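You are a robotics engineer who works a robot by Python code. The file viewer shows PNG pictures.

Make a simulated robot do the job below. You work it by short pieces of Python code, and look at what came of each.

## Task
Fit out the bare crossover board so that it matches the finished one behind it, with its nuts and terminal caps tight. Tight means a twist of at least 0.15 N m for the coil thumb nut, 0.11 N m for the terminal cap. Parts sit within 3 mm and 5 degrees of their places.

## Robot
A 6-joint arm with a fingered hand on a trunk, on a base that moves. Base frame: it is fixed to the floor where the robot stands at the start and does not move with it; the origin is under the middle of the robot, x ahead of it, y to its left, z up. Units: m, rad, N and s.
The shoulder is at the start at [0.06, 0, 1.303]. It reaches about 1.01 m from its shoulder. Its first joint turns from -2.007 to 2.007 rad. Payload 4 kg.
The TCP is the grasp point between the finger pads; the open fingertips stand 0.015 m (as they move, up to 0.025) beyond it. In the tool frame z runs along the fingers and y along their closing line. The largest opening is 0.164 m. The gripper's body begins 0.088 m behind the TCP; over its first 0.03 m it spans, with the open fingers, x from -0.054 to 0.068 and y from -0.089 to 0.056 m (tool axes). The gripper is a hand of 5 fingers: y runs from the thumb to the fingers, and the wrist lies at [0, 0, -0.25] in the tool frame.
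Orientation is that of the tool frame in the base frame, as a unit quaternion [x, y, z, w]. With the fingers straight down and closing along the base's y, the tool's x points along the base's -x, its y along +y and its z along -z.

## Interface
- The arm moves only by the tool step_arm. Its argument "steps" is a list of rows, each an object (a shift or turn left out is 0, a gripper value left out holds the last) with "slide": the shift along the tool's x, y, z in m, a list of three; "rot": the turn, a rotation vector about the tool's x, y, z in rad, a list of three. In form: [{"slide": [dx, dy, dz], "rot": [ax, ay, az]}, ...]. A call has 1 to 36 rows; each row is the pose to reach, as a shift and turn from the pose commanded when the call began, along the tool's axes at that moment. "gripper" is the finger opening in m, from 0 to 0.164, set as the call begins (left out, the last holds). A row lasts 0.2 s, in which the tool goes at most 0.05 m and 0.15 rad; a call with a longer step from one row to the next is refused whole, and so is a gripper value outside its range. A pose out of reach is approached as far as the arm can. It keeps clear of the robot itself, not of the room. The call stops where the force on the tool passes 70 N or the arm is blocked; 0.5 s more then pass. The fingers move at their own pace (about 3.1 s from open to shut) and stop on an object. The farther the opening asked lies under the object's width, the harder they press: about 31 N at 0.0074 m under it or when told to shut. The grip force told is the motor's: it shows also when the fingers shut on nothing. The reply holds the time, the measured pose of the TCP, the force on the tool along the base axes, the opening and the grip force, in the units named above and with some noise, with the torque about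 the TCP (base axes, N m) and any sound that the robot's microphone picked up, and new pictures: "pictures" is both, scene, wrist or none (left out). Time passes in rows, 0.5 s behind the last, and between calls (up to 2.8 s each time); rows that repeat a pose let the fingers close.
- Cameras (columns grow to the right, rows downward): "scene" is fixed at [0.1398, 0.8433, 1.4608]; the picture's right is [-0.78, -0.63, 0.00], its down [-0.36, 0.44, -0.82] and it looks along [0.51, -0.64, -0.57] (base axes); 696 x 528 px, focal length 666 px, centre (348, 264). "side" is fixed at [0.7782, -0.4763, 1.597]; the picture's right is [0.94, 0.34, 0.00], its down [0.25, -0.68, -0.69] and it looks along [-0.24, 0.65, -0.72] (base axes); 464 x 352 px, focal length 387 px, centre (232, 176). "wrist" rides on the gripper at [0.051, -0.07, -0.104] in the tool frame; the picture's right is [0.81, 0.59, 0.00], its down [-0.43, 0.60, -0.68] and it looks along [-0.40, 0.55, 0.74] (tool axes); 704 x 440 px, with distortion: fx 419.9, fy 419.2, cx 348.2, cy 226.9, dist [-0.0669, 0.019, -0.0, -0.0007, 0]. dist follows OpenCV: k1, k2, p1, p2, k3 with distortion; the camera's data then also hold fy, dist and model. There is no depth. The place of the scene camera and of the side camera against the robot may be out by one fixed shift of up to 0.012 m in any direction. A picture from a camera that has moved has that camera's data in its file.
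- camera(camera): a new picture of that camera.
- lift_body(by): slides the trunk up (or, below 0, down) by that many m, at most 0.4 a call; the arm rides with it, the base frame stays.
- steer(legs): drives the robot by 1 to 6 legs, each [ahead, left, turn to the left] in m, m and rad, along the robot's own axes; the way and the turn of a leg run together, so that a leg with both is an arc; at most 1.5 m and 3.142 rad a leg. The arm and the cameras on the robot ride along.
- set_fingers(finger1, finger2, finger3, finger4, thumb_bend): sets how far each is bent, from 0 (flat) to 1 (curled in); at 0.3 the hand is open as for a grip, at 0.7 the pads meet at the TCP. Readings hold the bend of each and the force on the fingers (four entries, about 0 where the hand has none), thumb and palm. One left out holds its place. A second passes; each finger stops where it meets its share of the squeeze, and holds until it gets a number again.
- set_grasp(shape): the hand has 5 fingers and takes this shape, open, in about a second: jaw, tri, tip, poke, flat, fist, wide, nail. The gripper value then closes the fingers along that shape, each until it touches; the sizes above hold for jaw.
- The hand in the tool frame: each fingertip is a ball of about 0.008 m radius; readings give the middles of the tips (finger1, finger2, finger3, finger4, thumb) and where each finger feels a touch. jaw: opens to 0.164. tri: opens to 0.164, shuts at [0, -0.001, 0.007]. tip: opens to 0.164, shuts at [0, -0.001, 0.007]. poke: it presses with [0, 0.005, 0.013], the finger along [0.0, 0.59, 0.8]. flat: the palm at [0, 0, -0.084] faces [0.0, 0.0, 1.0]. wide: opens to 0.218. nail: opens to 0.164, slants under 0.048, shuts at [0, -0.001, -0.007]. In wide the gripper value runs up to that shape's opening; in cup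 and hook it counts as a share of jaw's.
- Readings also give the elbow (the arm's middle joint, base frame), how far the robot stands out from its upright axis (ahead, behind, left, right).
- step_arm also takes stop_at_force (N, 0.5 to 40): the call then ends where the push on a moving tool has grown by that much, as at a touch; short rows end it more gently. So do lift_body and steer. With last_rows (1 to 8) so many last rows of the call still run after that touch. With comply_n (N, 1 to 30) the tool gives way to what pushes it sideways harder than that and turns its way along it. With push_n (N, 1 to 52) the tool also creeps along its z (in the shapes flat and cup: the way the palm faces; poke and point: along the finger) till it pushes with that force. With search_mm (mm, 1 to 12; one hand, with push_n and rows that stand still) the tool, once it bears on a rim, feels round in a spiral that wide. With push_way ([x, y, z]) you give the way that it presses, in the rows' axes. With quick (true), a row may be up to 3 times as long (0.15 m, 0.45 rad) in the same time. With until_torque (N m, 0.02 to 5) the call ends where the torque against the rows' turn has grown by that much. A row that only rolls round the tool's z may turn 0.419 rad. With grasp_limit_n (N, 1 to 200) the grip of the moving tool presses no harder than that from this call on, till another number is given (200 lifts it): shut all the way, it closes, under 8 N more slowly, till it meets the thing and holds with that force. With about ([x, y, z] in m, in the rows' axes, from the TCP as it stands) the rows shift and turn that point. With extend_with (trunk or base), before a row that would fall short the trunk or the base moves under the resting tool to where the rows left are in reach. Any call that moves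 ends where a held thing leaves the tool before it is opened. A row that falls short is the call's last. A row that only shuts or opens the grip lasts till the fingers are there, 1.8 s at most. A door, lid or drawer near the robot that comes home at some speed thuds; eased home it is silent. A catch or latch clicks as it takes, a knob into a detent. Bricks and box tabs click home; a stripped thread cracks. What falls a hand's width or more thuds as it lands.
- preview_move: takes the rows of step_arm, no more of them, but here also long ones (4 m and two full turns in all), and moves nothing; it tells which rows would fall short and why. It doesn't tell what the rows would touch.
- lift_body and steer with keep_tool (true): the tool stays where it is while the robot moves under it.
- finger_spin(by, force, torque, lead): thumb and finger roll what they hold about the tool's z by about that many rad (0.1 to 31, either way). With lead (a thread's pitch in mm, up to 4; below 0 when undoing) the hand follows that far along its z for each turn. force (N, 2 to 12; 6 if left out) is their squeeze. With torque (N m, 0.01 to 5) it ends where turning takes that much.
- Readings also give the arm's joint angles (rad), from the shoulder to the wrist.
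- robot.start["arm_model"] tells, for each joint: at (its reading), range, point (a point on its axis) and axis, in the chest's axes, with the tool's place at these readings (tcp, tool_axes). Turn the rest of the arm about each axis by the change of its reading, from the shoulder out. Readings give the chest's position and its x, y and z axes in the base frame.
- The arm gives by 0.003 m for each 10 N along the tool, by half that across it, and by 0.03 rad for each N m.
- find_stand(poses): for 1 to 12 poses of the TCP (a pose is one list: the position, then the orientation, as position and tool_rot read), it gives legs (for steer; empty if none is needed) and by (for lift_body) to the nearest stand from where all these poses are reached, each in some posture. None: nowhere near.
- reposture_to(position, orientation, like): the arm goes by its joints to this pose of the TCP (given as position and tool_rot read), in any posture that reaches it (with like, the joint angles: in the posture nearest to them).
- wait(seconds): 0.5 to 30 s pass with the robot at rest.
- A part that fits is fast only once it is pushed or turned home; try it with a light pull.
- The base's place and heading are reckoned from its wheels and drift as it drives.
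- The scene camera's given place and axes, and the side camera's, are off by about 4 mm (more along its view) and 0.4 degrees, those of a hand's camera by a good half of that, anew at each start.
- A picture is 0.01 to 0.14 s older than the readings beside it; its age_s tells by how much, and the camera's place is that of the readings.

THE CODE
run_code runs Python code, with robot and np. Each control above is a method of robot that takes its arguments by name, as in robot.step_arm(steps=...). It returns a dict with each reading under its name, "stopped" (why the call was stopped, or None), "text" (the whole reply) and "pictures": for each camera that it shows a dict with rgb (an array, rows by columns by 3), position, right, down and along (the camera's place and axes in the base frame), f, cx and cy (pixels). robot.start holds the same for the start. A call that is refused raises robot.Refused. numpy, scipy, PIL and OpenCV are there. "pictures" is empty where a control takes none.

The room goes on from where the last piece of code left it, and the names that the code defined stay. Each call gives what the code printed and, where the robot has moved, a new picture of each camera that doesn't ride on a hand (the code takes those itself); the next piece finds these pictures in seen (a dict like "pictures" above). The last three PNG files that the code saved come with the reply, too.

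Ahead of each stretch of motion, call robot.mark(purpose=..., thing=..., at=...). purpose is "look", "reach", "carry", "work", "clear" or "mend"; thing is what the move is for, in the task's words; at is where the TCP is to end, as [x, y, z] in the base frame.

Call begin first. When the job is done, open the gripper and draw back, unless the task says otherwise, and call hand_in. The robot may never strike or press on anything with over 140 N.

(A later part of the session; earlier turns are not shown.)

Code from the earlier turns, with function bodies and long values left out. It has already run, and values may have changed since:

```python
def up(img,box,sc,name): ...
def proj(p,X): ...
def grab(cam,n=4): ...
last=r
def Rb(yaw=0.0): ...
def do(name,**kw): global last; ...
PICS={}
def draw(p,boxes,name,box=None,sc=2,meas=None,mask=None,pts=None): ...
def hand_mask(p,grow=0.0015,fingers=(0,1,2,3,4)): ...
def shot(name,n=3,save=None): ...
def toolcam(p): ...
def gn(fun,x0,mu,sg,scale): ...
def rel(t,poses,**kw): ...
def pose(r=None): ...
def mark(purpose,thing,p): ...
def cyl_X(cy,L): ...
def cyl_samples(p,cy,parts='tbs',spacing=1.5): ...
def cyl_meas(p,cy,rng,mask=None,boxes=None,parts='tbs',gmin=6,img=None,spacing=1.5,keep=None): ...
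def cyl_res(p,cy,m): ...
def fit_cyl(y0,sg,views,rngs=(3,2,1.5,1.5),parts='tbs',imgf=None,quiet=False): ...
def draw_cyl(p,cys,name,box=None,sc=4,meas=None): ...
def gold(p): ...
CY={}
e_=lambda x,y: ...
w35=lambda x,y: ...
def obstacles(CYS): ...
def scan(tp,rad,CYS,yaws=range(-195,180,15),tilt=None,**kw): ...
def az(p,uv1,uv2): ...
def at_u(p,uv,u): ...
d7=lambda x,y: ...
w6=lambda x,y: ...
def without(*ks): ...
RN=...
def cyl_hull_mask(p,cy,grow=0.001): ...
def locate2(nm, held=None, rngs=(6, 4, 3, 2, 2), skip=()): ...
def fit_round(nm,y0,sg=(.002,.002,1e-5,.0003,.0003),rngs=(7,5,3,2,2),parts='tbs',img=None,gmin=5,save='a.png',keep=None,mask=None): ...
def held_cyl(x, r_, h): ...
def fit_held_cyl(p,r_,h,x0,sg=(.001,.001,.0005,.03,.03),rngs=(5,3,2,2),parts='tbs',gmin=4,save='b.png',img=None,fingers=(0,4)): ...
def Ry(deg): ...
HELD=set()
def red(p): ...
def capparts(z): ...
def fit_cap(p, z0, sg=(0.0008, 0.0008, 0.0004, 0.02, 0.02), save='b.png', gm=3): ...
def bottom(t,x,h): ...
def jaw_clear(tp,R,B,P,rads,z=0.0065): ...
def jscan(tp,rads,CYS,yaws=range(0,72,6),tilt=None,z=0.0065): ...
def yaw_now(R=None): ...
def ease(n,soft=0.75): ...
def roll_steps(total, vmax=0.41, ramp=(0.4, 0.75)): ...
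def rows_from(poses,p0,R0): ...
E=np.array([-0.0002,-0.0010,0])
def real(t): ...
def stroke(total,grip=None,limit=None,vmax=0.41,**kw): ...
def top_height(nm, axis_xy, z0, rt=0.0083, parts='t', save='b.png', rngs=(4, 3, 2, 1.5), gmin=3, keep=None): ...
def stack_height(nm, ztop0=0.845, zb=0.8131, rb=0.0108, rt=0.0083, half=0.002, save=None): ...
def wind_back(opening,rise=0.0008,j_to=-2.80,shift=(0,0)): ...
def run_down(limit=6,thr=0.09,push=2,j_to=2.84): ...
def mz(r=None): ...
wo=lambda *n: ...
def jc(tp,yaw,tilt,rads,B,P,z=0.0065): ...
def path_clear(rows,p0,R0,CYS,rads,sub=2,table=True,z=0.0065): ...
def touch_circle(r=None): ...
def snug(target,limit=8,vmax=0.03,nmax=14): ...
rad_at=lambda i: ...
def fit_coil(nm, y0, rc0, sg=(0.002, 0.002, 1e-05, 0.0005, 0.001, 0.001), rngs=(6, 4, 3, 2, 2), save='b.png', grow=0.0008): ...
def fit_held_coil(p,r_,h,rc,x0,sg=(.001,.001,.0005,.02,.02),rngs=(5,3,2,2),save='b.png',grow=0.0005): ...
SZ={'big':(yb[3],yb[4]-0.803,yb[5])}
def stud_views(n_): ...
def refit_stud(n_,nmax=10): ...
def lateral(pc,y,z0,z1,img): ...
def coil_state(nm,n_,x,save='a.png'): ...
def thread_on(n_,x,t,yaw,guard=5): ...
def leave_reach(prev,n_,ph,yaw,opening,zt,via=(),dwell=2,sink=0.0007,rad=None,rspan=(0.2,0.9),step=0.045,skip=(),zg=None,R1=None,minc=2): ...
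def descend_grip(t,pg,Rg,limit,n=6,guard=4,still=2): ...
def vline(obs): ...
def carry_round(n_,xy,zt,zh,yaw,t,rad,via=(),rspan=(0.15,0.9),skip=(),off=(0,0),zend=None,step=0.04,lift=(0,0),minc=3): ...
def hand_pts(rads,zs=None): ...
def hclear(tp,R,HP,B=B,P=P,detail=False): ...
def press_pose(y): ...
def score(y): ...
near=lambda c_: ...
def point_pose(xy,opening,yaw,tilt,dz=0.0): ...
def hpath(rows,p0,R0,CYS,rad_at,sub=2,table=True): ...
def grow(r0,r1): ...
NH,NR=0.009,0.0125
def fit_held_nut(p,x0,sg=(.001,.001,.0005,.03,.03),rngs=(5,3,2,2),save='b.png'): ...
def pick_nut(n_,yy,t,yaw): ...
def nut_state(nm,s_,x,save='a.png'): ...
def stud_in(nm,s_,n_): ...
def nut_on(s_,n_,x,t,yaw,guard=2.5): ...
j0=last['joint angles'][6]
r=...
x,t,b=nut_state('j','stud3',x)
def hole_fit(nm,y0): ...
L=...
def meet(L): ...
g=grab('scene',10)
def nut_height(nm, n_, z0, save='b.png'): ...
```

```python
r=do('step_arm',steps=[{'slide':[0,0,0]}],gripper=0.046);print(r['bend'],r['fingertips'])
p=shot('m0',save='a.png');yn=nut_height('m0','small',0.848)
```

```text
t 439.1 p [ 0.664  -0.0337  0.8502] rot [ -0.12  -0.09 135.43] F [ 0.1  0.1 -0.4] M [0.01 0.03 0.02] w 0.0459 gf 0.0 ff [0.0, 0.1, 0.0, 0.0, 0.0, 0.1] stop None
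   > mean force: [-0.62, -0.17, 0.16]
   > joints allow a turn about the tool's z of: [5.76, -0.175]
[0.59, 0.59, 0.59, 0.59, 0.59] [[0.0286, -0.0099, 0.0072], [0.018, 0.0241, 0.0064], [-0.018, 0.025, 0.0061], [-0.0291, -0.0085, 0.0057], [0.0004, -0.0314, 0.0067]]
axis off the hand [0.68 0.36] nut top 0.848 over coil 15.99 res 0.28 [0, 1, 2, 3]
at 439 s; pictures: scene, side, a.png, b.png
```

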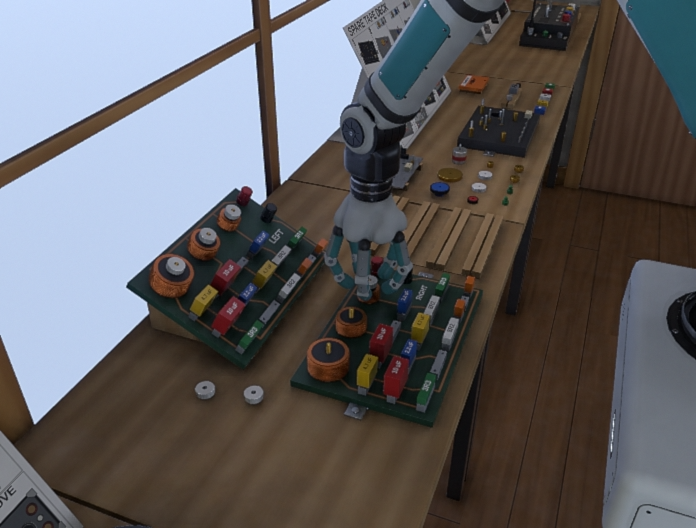

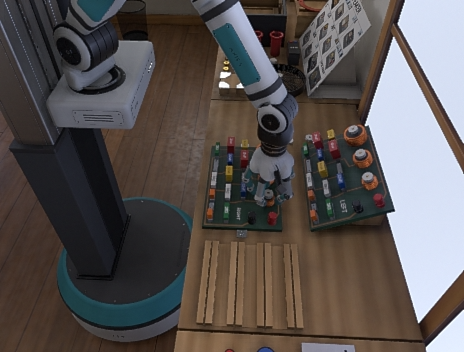

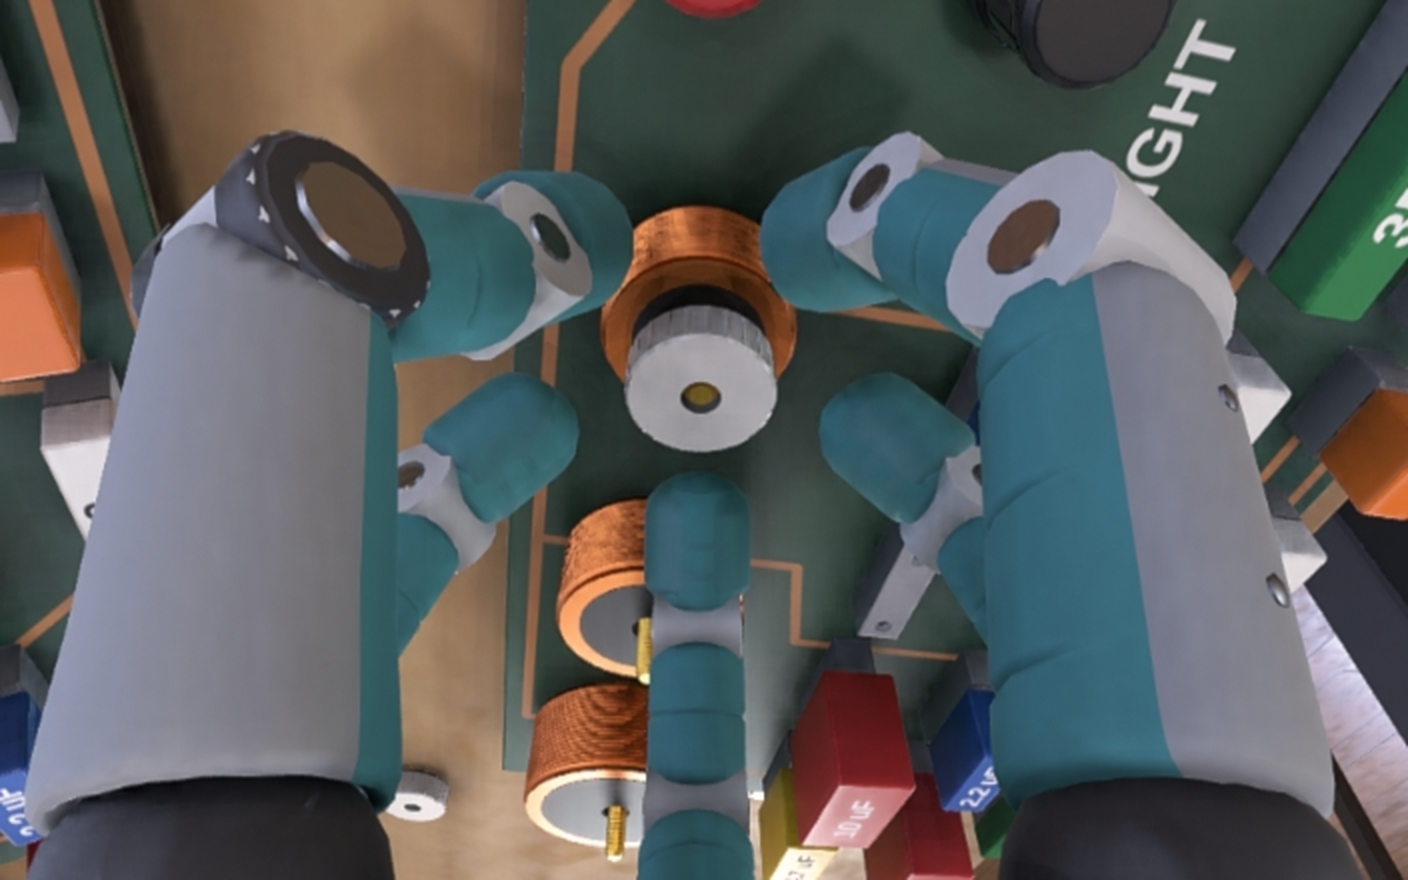

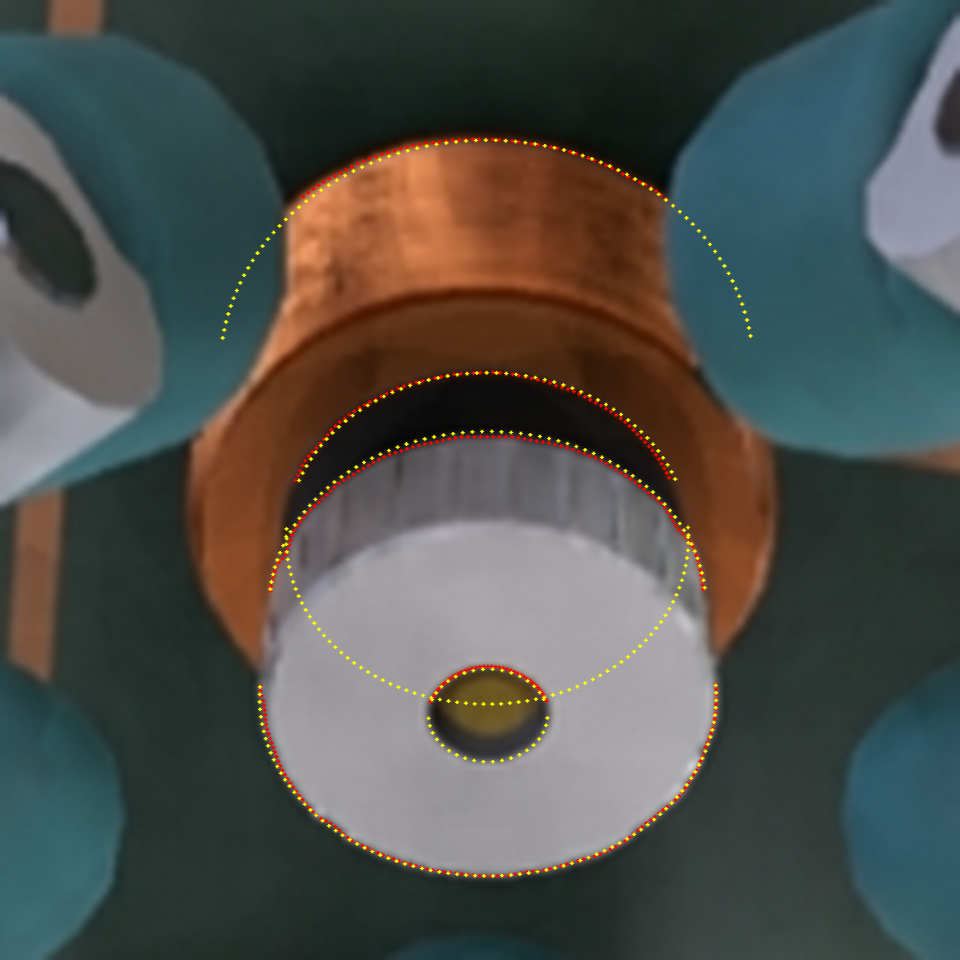

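```python
ZH=0.8492
for i in range(2):
    r=run_down(limit=6,thr=0.09,push=2)
    if r['stopped']: break
    wind_back(0.036,rise=float(np.clip(ZH-(pose()[0][2]-0.0012),0,0.004)));print(last['fingertips'][1])
    p=shot('m0',save='a.png');yn=nut_height('m0','small',yn[2]-0.0009)
```

```text
t 446.1 p [ 0.664  -0.0341  0.8492] rot [ -0.42  -0.31 172.96] F [-1.3  0.3  3.2] M [-0.01  0.01  0.06] w 0.0212 gf 6.4 ff [6.6, 6.6, 7.0, 5.6, 4.5, 0.0] stop None
   > touch: [[0.0108, -0.0048, 0.0073], [0.0074, 0.0107, 0.007], [-0.0069, 0.0101, 0.0063], [-0.0124, -0.0039, 0.0057], [-0.0011, -0.0126, 0.0058]]
   > joints allow a turn about the tool's z of: [0.175, -5.76]
turned 5.62
t 451.0 p [ 0.6639 -0.0342  0.8504] rot [ -0.06  -0.41 136.1 ] F [-0.4  0.3  0.1] M [-0.   -0.01  0.  ] w 0.0371 gf 0.1 ff [0.0, 0.1, 0.1, 0.0, 0.0, 0.0] stop None
   > joints allow a turn about the tool's z of: [5.76, -0.175]
[0.0153, 0.0212, 0.007]
axis off the hand [ 0.19 -0.07] nut top 0.8472 over coil 15.14 res 0.27 [0, 1, 2, 3]
t 457.1 p [ 0.6639 -0.0343  0.8491] rot [ -0.14  -0.1  171.67] F [ 0.5 -2.   0.2] M [-0.   -0.07  0.01] w 0.019 gf 6.7 ff [5.8, 7.1, 5.6, 6.2, 7.0, 0.0] stop None
   > touch: [[0.0129, -0.0031, 0.0061], [0.0077, 0.0102, 0.0079], [-0.0078, 0.0101, 0.0063], [-0.0114, -0.0025, 0.0062], [-0.0002, -0.0118, 0.0066]]
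   > joints allow a turn about the tool's z of: [0.175, -5.76]
turned 5.68
t 462.2 p [ 0.663  -0.0341  0.8501] rot [ -0.12  -0.09 136.35] F [-0.2 -0.2 -0.2] M [-0.01 -0.01 -0.01] w 0.0356 gf 0.0 ff [0.0, 0.0, 0.0, 0.0, 0.1, 0.0] stop None
   > joints allow a turn about the tool's z of: [5.76, -0.175]
[0.0149, 0.0209, 0.0068]
axis off the hand [-0.04  0.18] nut top 0.8464 over coil 14.39 res 0.31 [0, 1, 2, 3]
at 462 s; pictures: scene, side, a.png, b.png
```

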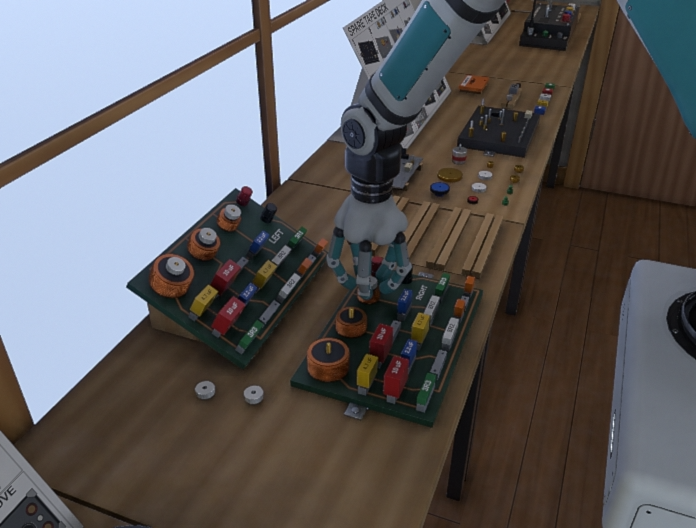

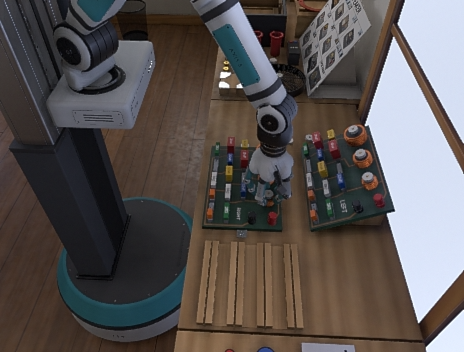

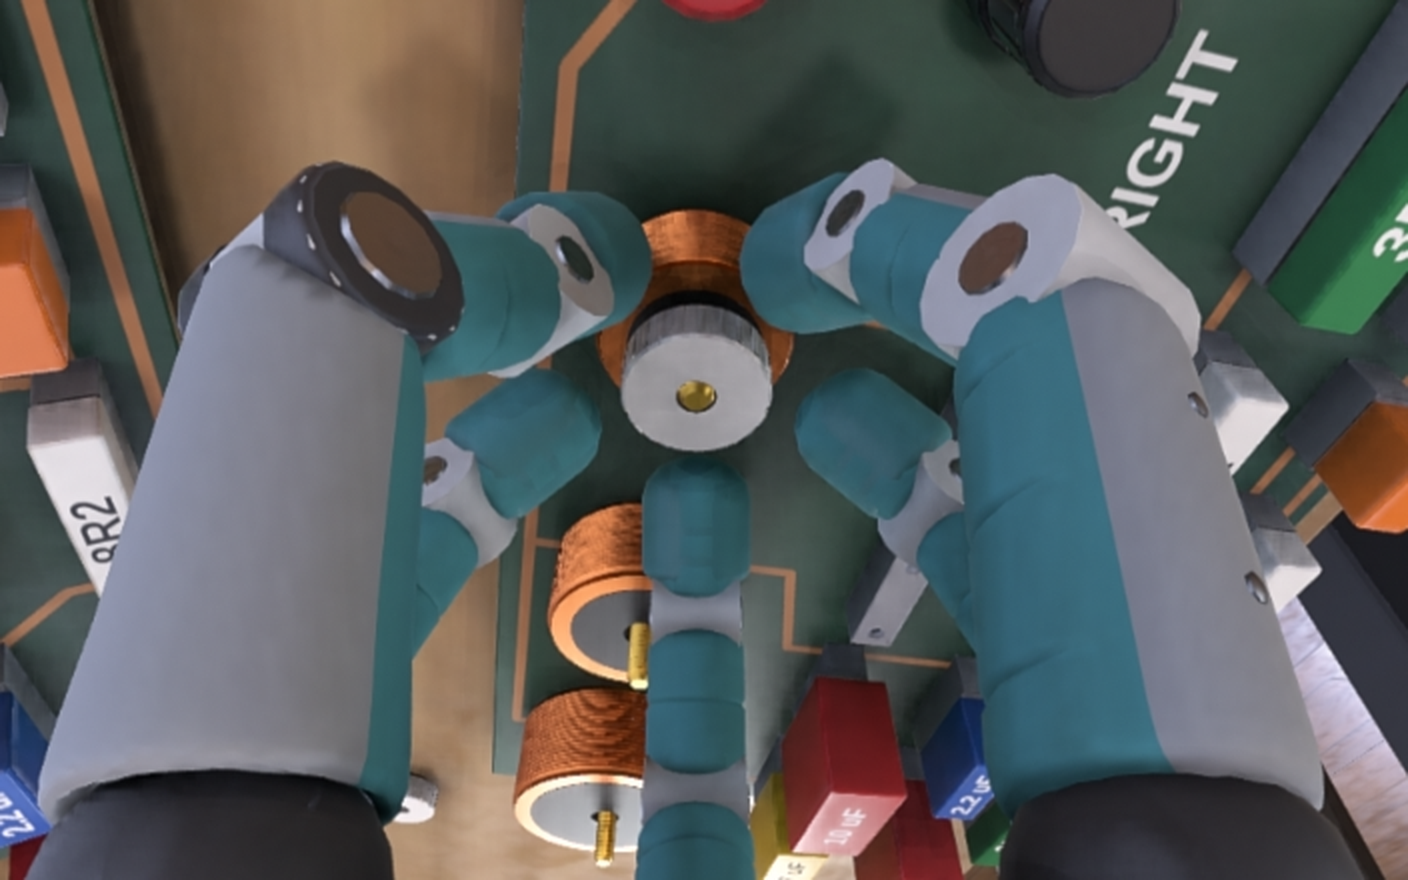

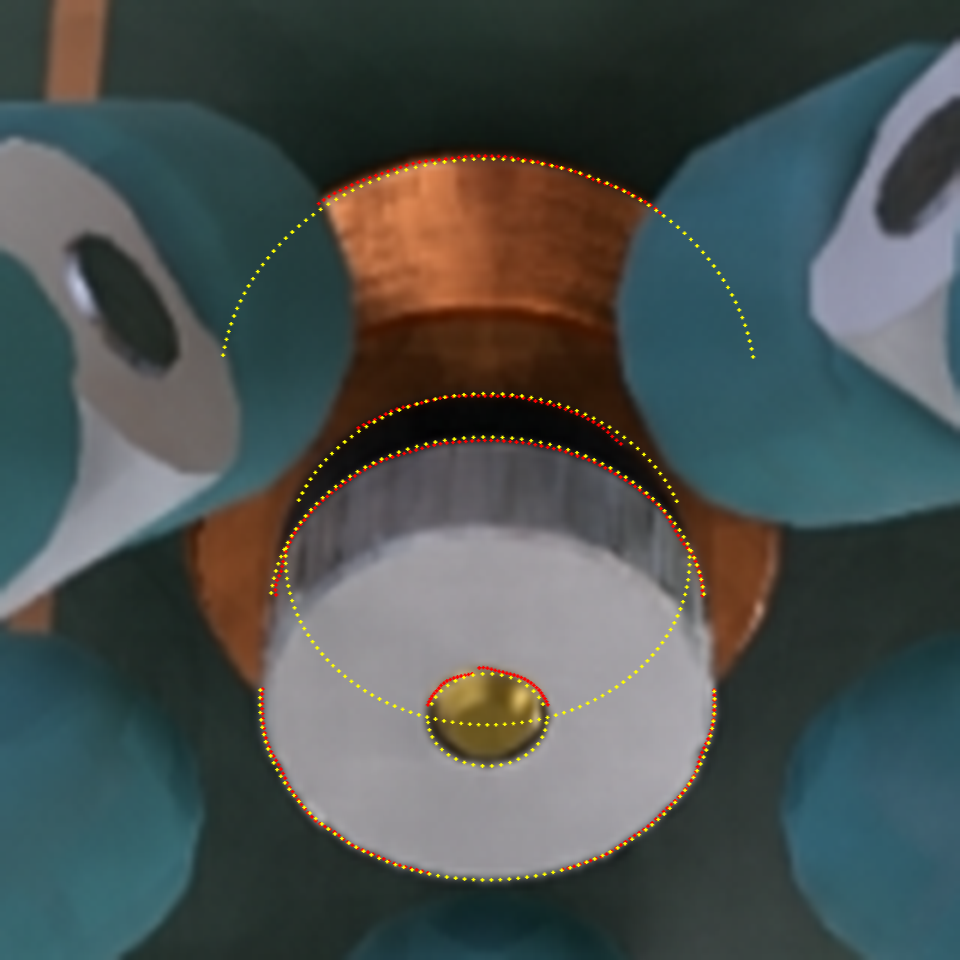

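```python
for i in range(3):
    r=run_down(limit=6,thr=0.10,push=2)
    if r['stopped']: break
    wind_back(0.033,rise=float(np.clip(ZH-0.0006-(pose()[0][2]-0.0012),0,0.004)))
    p=shot('m0',save='a.png');yn=nut_height('m0','small',yn[2]-0.0008)
p=shot('n',save='a.png');yn=nut_height('n','small',yn[2]-0.0005)
```

```text
t 468.6 p [ 0.6638 -0.0349  0.8482] rot [ -0.1    0.14 172.73] F [ 1.  -1.4  3.1] M [-0.01  0.01  0.05] w 0.021 gf 5.7 ff [9.2, 4.3, 8.1, 4.7, 7.4, 0.1] stop None
   > touch: [[0.0118, -0.0052, 0.0071], [0.0073, 0.0101, 0.0062], [-0.0081, 0.0114, 0.0071], [-0.012, -0.0027, 0.0062], [0.0005, -0.0125, 0.0062]]
   > joints allow a turn about the tool's z of: [0.175, -5.76]
turned 5.65
t 473.4 p [ 0.6632 -0.0326  0.8495] rot [ -0.18  -0.5  136.25] F [ 0.1 -0.1 -0.5] M [ 0.    0.01 -0.07] w 0.0322 gf 0.0 ff [0.1, 0.0, 0.1, 0.1, 0.0, 0.0] stop None
   > joints allow a turn about the tool's z of: [5.76, -0.175]
axis off the hand [ 0.6  -0.87] nut top 0.8452 over coil 13.1 res 0.21 [0, 1, 2, 3]
t 476.9 p [ 0.663  -0.033   0.8489] rot [ 0.24 -0.12 56.76] F [-0.5  0.9 -0.1] M [ 0.02 -0.03  0.11] w 0.0188 gf 6.1 ff [5.6, 5.8, 7.4, 4.8, 6.5, 0.0] stop stopped in row 7: the torque grew by the amount asked; the commanded pose is now the measured one
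   > touch: [[0.0111, -0.0039, 0.0056], [0.0082, 0.0095, 0.0076], [-0.0065, 0.0109, 0.0079], [-0.0125, -0.0041, 0.006], [-0.0002, -0.0119, 0.0065]]
   > joints allow a turn about the tool's z of: [4.363, -1.571]
   > stopped in row 7: the torque grew by the amount asked; the commanded pose is now the measured one
turned 1.39
axis off the hand [-0.57  0.72] nut top 0.8441 over coil 12.06 res 0.32 [0, 1, 3]
at 477 s; pictures: scene, side, a.png, b.png
```

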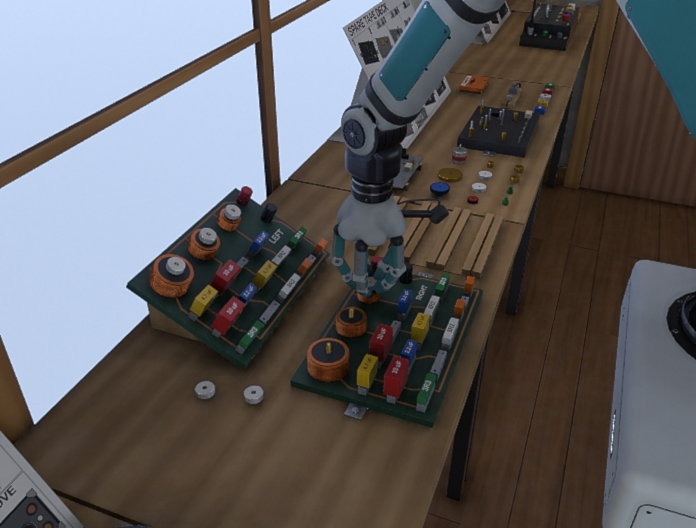

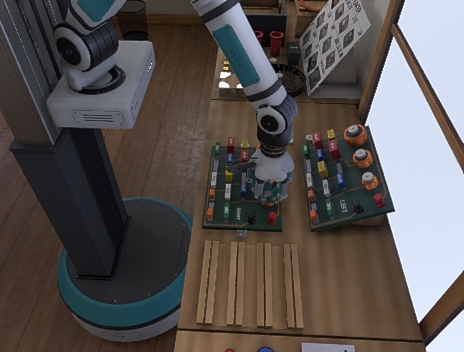

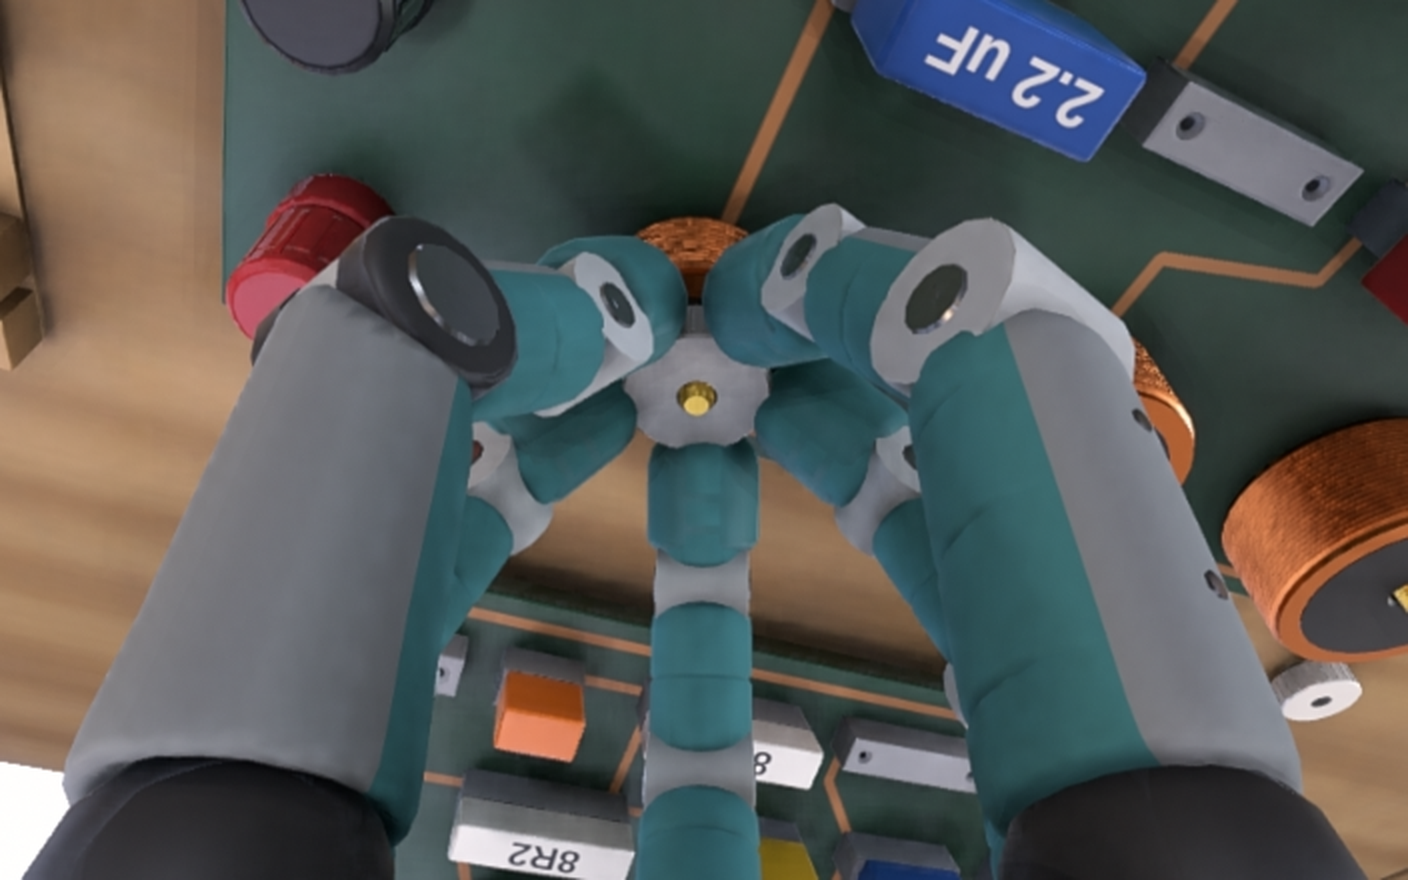

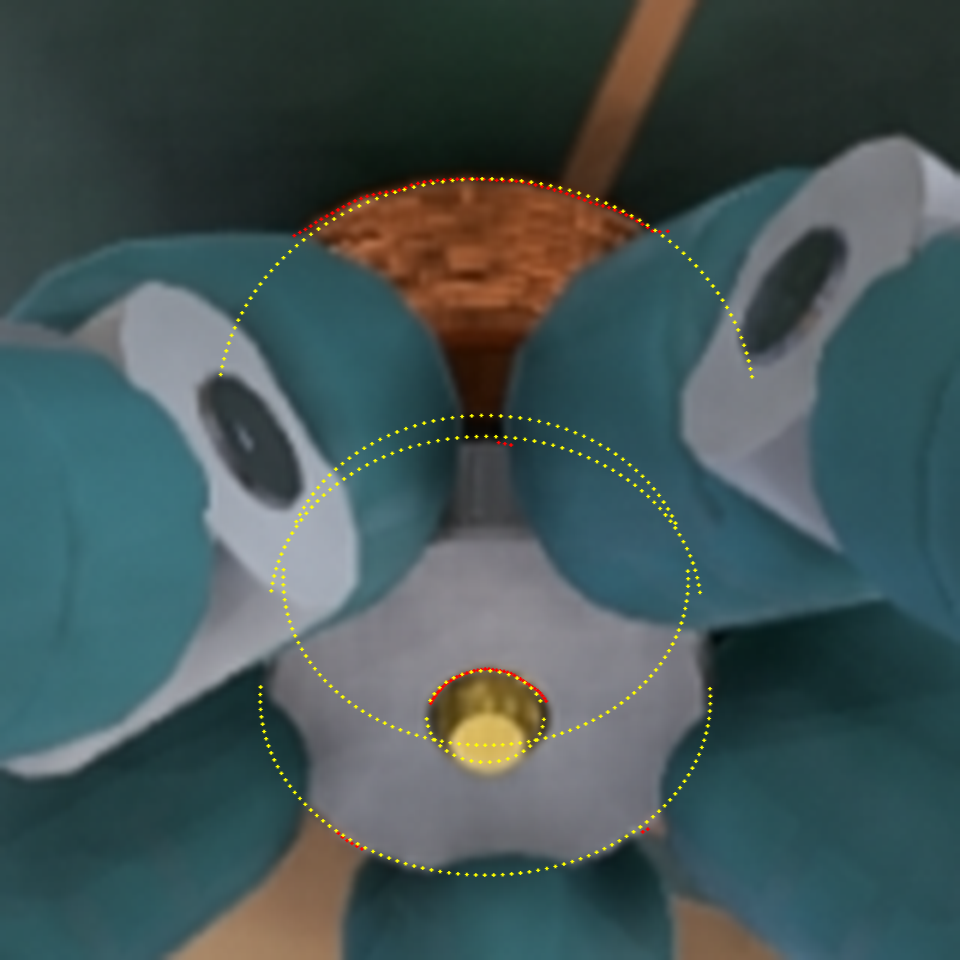

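```python
r=snug(0.225,limit=9)
p=shot('n',save='a.png');t=locate2('n')
```

```text
t 479.1 p [ 0.6629 -0.033   0.8488] rot [ 0.33 -0.05 49.66] F [-1.2 -0.8 -0.4] M [0.01 0.04 0.2 ] w 0.0189 gf 9.4 ff [7.7, 8.6, 10.9, 7.7, 8.5, 0.0] stop stopped in row 5: the torque grew by the amount asked; the commanded pose is now the measured one
   > touch: [[0.0115, -0.0031, 0.0062], [0.0081, 0.0091, 0.0067], [-0.0063, 0.0098, 0.0073], [-0.0116, -0.0035, 0.0059], [0.0001, -0.0119, 0.0064]]
   > joints allow a turn about the tool's z of: [4.189, -1.571]
   > stopped in row 5: the torque grew by the amount asked; the commanded pose is now the measured one
snug turned 0.122 Mz 0.2
tool [ 0.6627 -0.0331  0.8479] yaw 49.6 z axis [-0.07  0.41] vs read [-0.92  0.22 -1.55] n 589 res 0.13
at 479 s; pictures: scene, side, a.png
```

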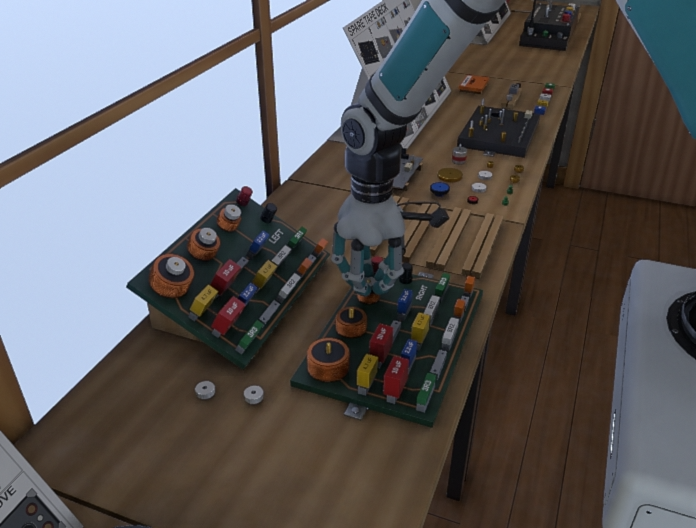

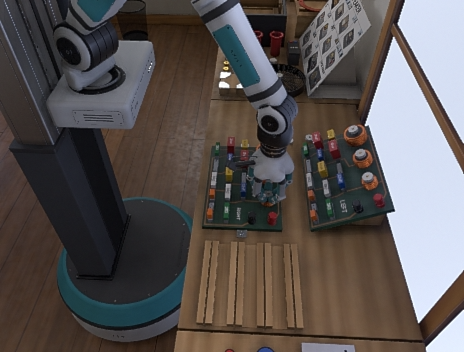

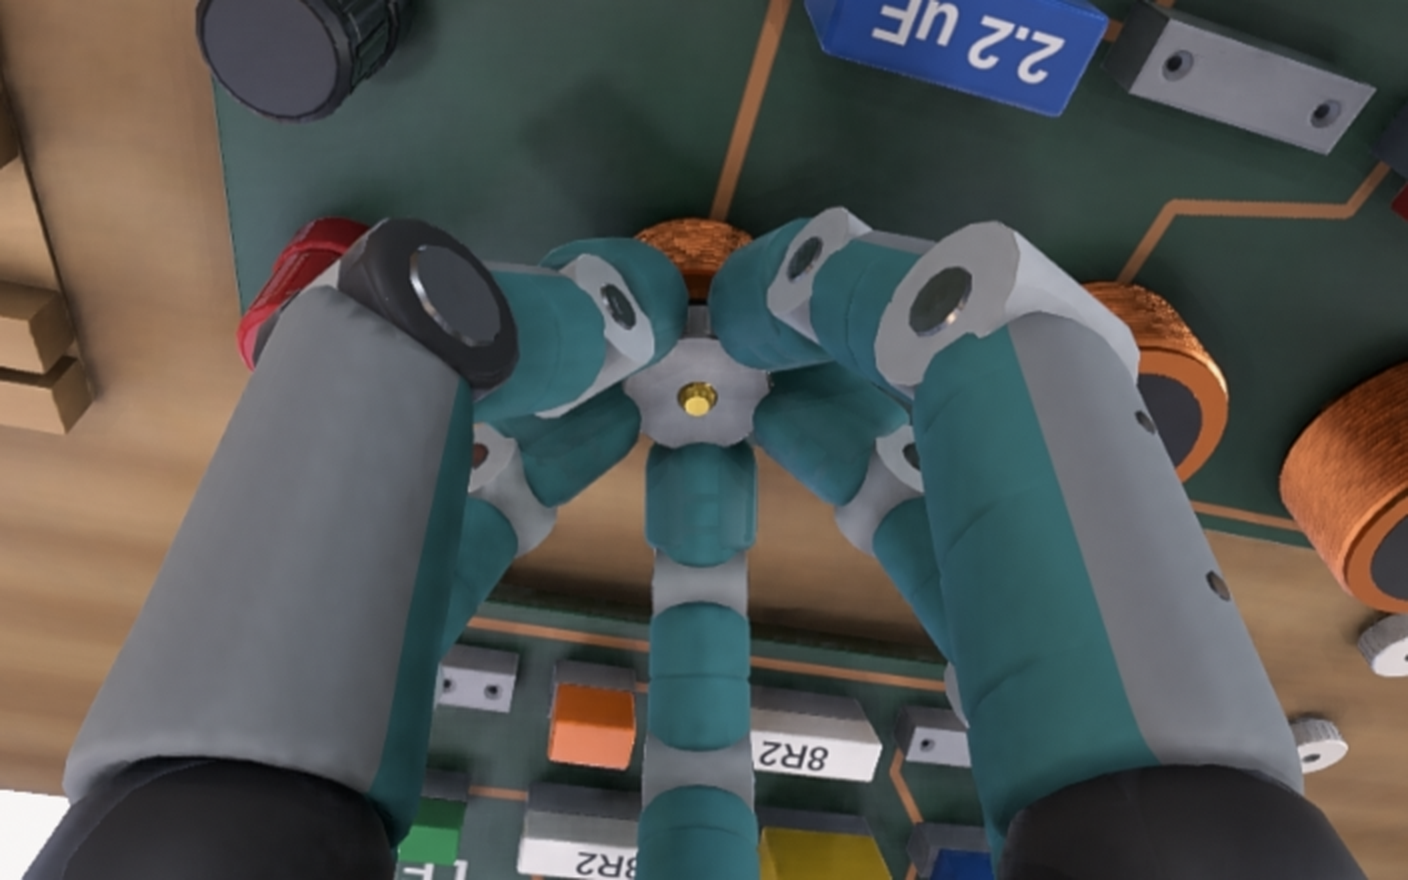

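```python
r=do('wait',seconds=0.5);m1=mz()
if m1<0.18: print('LOW',m1)
else:
    CY['nutA']=np.array([0.6629,-0.0346,0.8355,0.0125,0.8448]);HELD.discard('nutA')
    r=leave_reach('nutA','nutC',np.array([0.735,0.215,0.843]),90,0.036,0.885,via=[(0.70,0.17)],dwell=1,sink=0.0,zg=0.817,skip=('stud3',),rspan=(0.15,0.85))
    p=shot('h_nutC',save='a.png');t=locate2('h_nutC')
    yy=fit_round('h_nutC',CY['nutC'],sg=(.004,.004,1e-5,.0002,.0005),rngs=(9,6,4,3,2,2),parts='tbs',save='b.png',mask=hand_mask(p['pc'],grow=0.0005));print(real(t)[0])
```

```text
t 479.6 p [ 0.6629 -0.033   0.8488] rot [ 0.33 -0.05 49.66] F [-0.6  2.  -1.1] M [-0.    0.02  0.23] w 0.0189 gf 8.8 ff [7.6, 8.5, 11.0, 7.7, 8.5, 0.0] stop None
   > mean force: [-0.86, 0.89, 0.01]
   > touch: [[0.012, -0.0032, 0.006], [0.0076, 0.0087, 0.0066], [-0.0066, 0.0094, 0.0072], [-0.0128, -0.0024, 0.0063], [0.0008, -0.0116, 0.0077]]
11 rows, clearance (4.1, 'f4', 'small', 0) (14.5, 'f1', 'stud1', 2)
t 483.8 p [0.7358 0.2155 0.8441] rot [-0.12  0.38 89.75] F [-0.2 -0.2  0.4] M [-0.04 -0.02  0.03] w 0.0366 gf 0.1 ff [0.1, 0.0, 0.1, 0.1, 0.1, 0.0] stop None
   > joints allow a turn about the tool's z of: [4.363, -1.396]
[-0.089, 0.677, 0.0, 1.817, -0.007, 0.649, -1.471]
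tool [0.7372 0.2154 0.843 ] yaw 89.7 z axis [-0.15 -0.32] vs read [ 0.98  0.12 -1.3 ] n 191 res 0.21
round [0.7361 0.2148 0.803  0.0124 0.8112] moved [ 1.1 -0.2  0.  -0.1 -0.3] 134 0.12
[0.7374 0.2144 0.843 ]
at 484 s; pictures: scene, side, a.png, b.png
```

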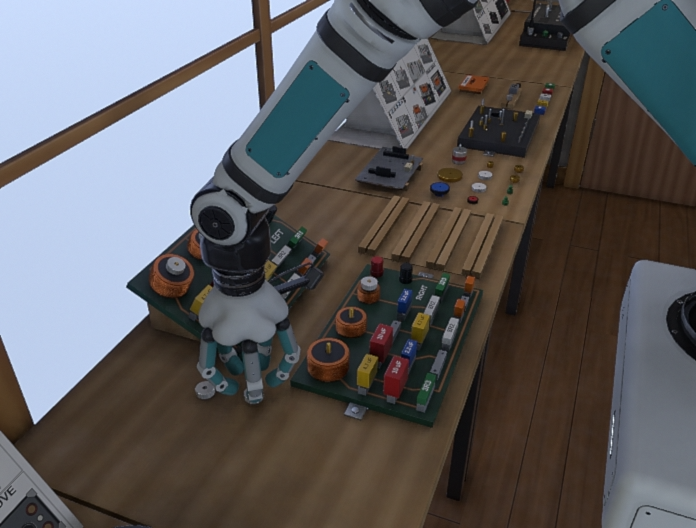

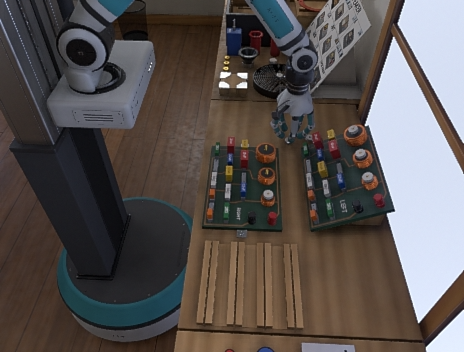

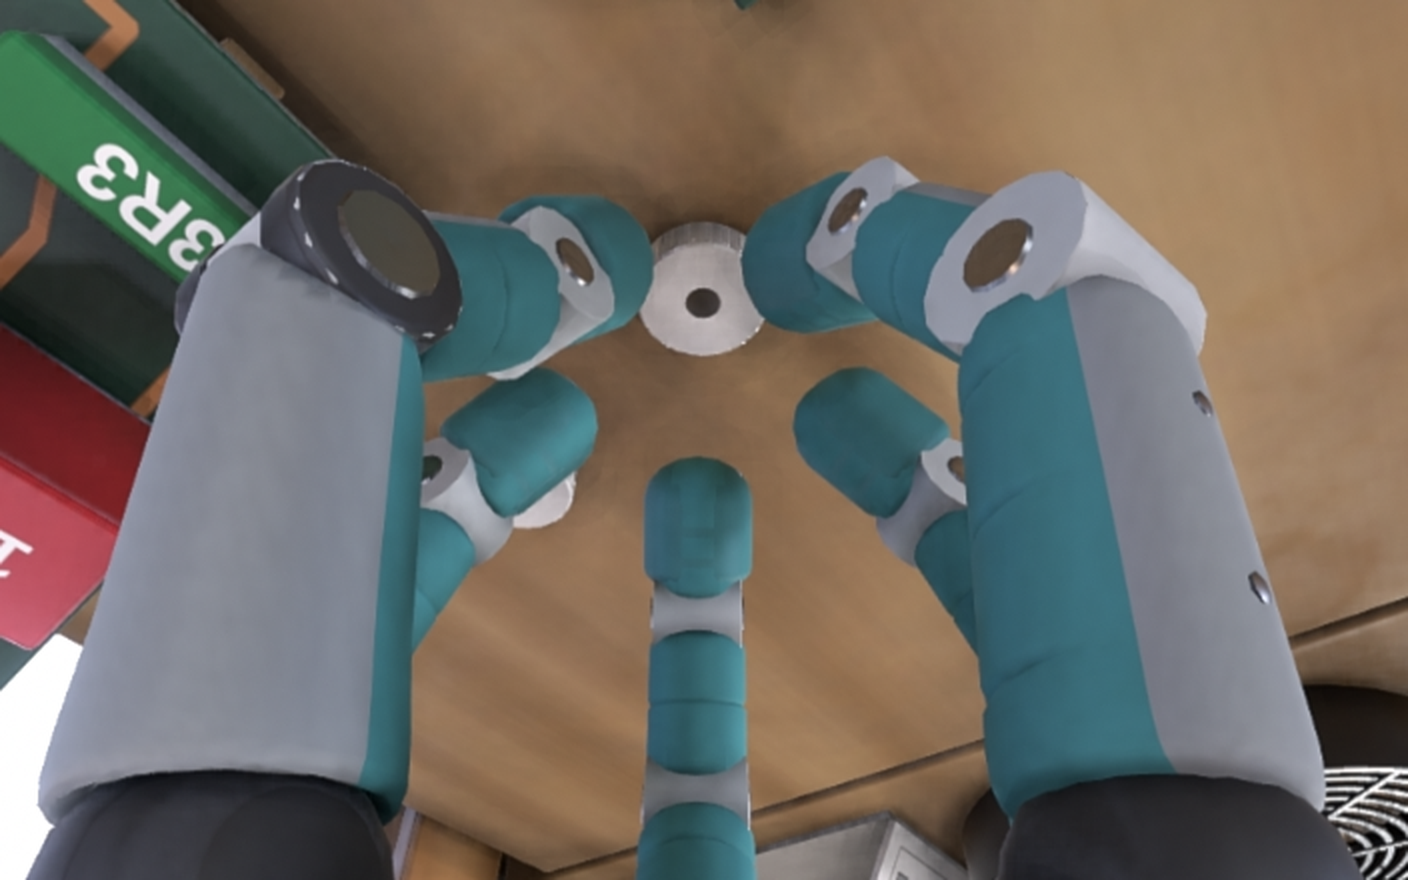

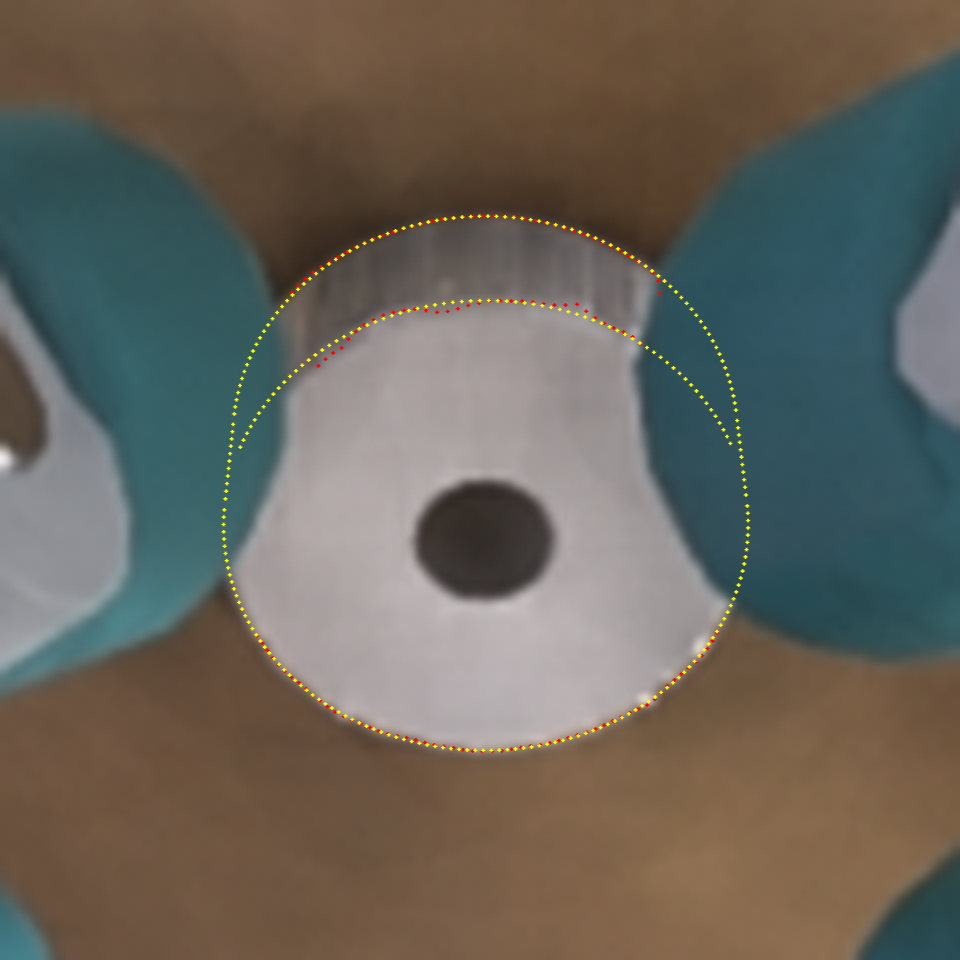

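```python
def pick_nut(n_,yy,t,yaw,zg=0.8167):
    tr=real(t);z0=tr[0][2];zs=[z0+(zg-z0)*f_ for f_ in ease(7)]
    r=rel(tr,[(np.r_[tr[0][:2]+(yy[:2]-tr[0][:2])*min(1,(i+1)/2),z_],Ry(yaw)) for i,z_ in enumerate(zs)],stop_at_force=2.5);print(r['fingertips'])
    if pose()[0][2]>0.8205: print('stopped high');return None
    r=do('step_arm',steps=[{'slide':[0,0,0]}]*2,gripper=0.0,grasp_limit_n=6);print(r['bend'],r['fingertips']);HELD.add(n_)
    p=shot('g_'+n_,save='a.png');x=fit_held_nut(p,[0,-0.001,p['tool'][0][2]-0.0008-0.8076,0,0],sg=(.001,.001,.0003,.03,.03));return x,locate2('g_'+n_,held=held_cyl(x,NR,NH))
x,t=pick_nut('nutC',yy,t,90)
```

```text
t 485.6 p [0.7352 0.2151 0.8175] rot [-0.05 -0.36 90.22] F [ 0.1 -0.3 -0.9] M [ 0.02 -0.02  0.02] w 0.0366 gf 0.0 ff [0.0, 0.0, 0.1, 0.0, 0.0, 0.0] stop None
   > joints allow a turn about the tool's z of: [4.363, -1.396]
[[0.0253, -0.0081, 0.0063], [0.0148, 0.0206, 0.0061], [-0.0152, 0.0212, 0.0056], [-0.0255, -0.0089, 0.0061], [-0.0001, -0.0258, 0.0071]]
t 487.1 p [0.7352 0.2151 0.8174] rot [-0.05 -0.36 90.22] F [-0.4  0.8  0.2] M [ 0.03 -0.01 -0.03] w 0.0196 gf 6.3 ff [5.1, 5.5, 6.6, 5.1, 6.7, 0.1] stop None
   > mean force: [0.05, 0.22, 0.18]
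   > touch: [[0.0103, -0.0027, 0.0065], [0.0072, 0.01, 0.0059], [-0.0073, 0.0117, 0.0066], [-0.011, -0.0039, 0.0067], [-0.0005, -0.0122, 0.0066]]
   > joints allow a turn about the tool's z of: [4.363, -1.396]
[0.66, 0.65, 0.65, 0.65, 0.66] [[0.017, -0.0048, 0.0064], [0.0112, 0.0149, 0.0061], [-0.0111, 0.0151, 0.0065], [-0.0167, -0.0046, 0.0058], [-0.0011, -0.0163, 0.0064]]
nut [-0.31  0.2   9.05] [-0.34  0.42] sd [0.15 0.2  0.28] [0.6  0.65] 155 0.1
tool [0.7374 0.2162 0.8176] yaw 90.3 z axis [0.3  0.29] vs read [1.42 0.63 0.2 ] n 243 res 0.12
at 487 s; pictures: scene, side, a.png, b.png
```

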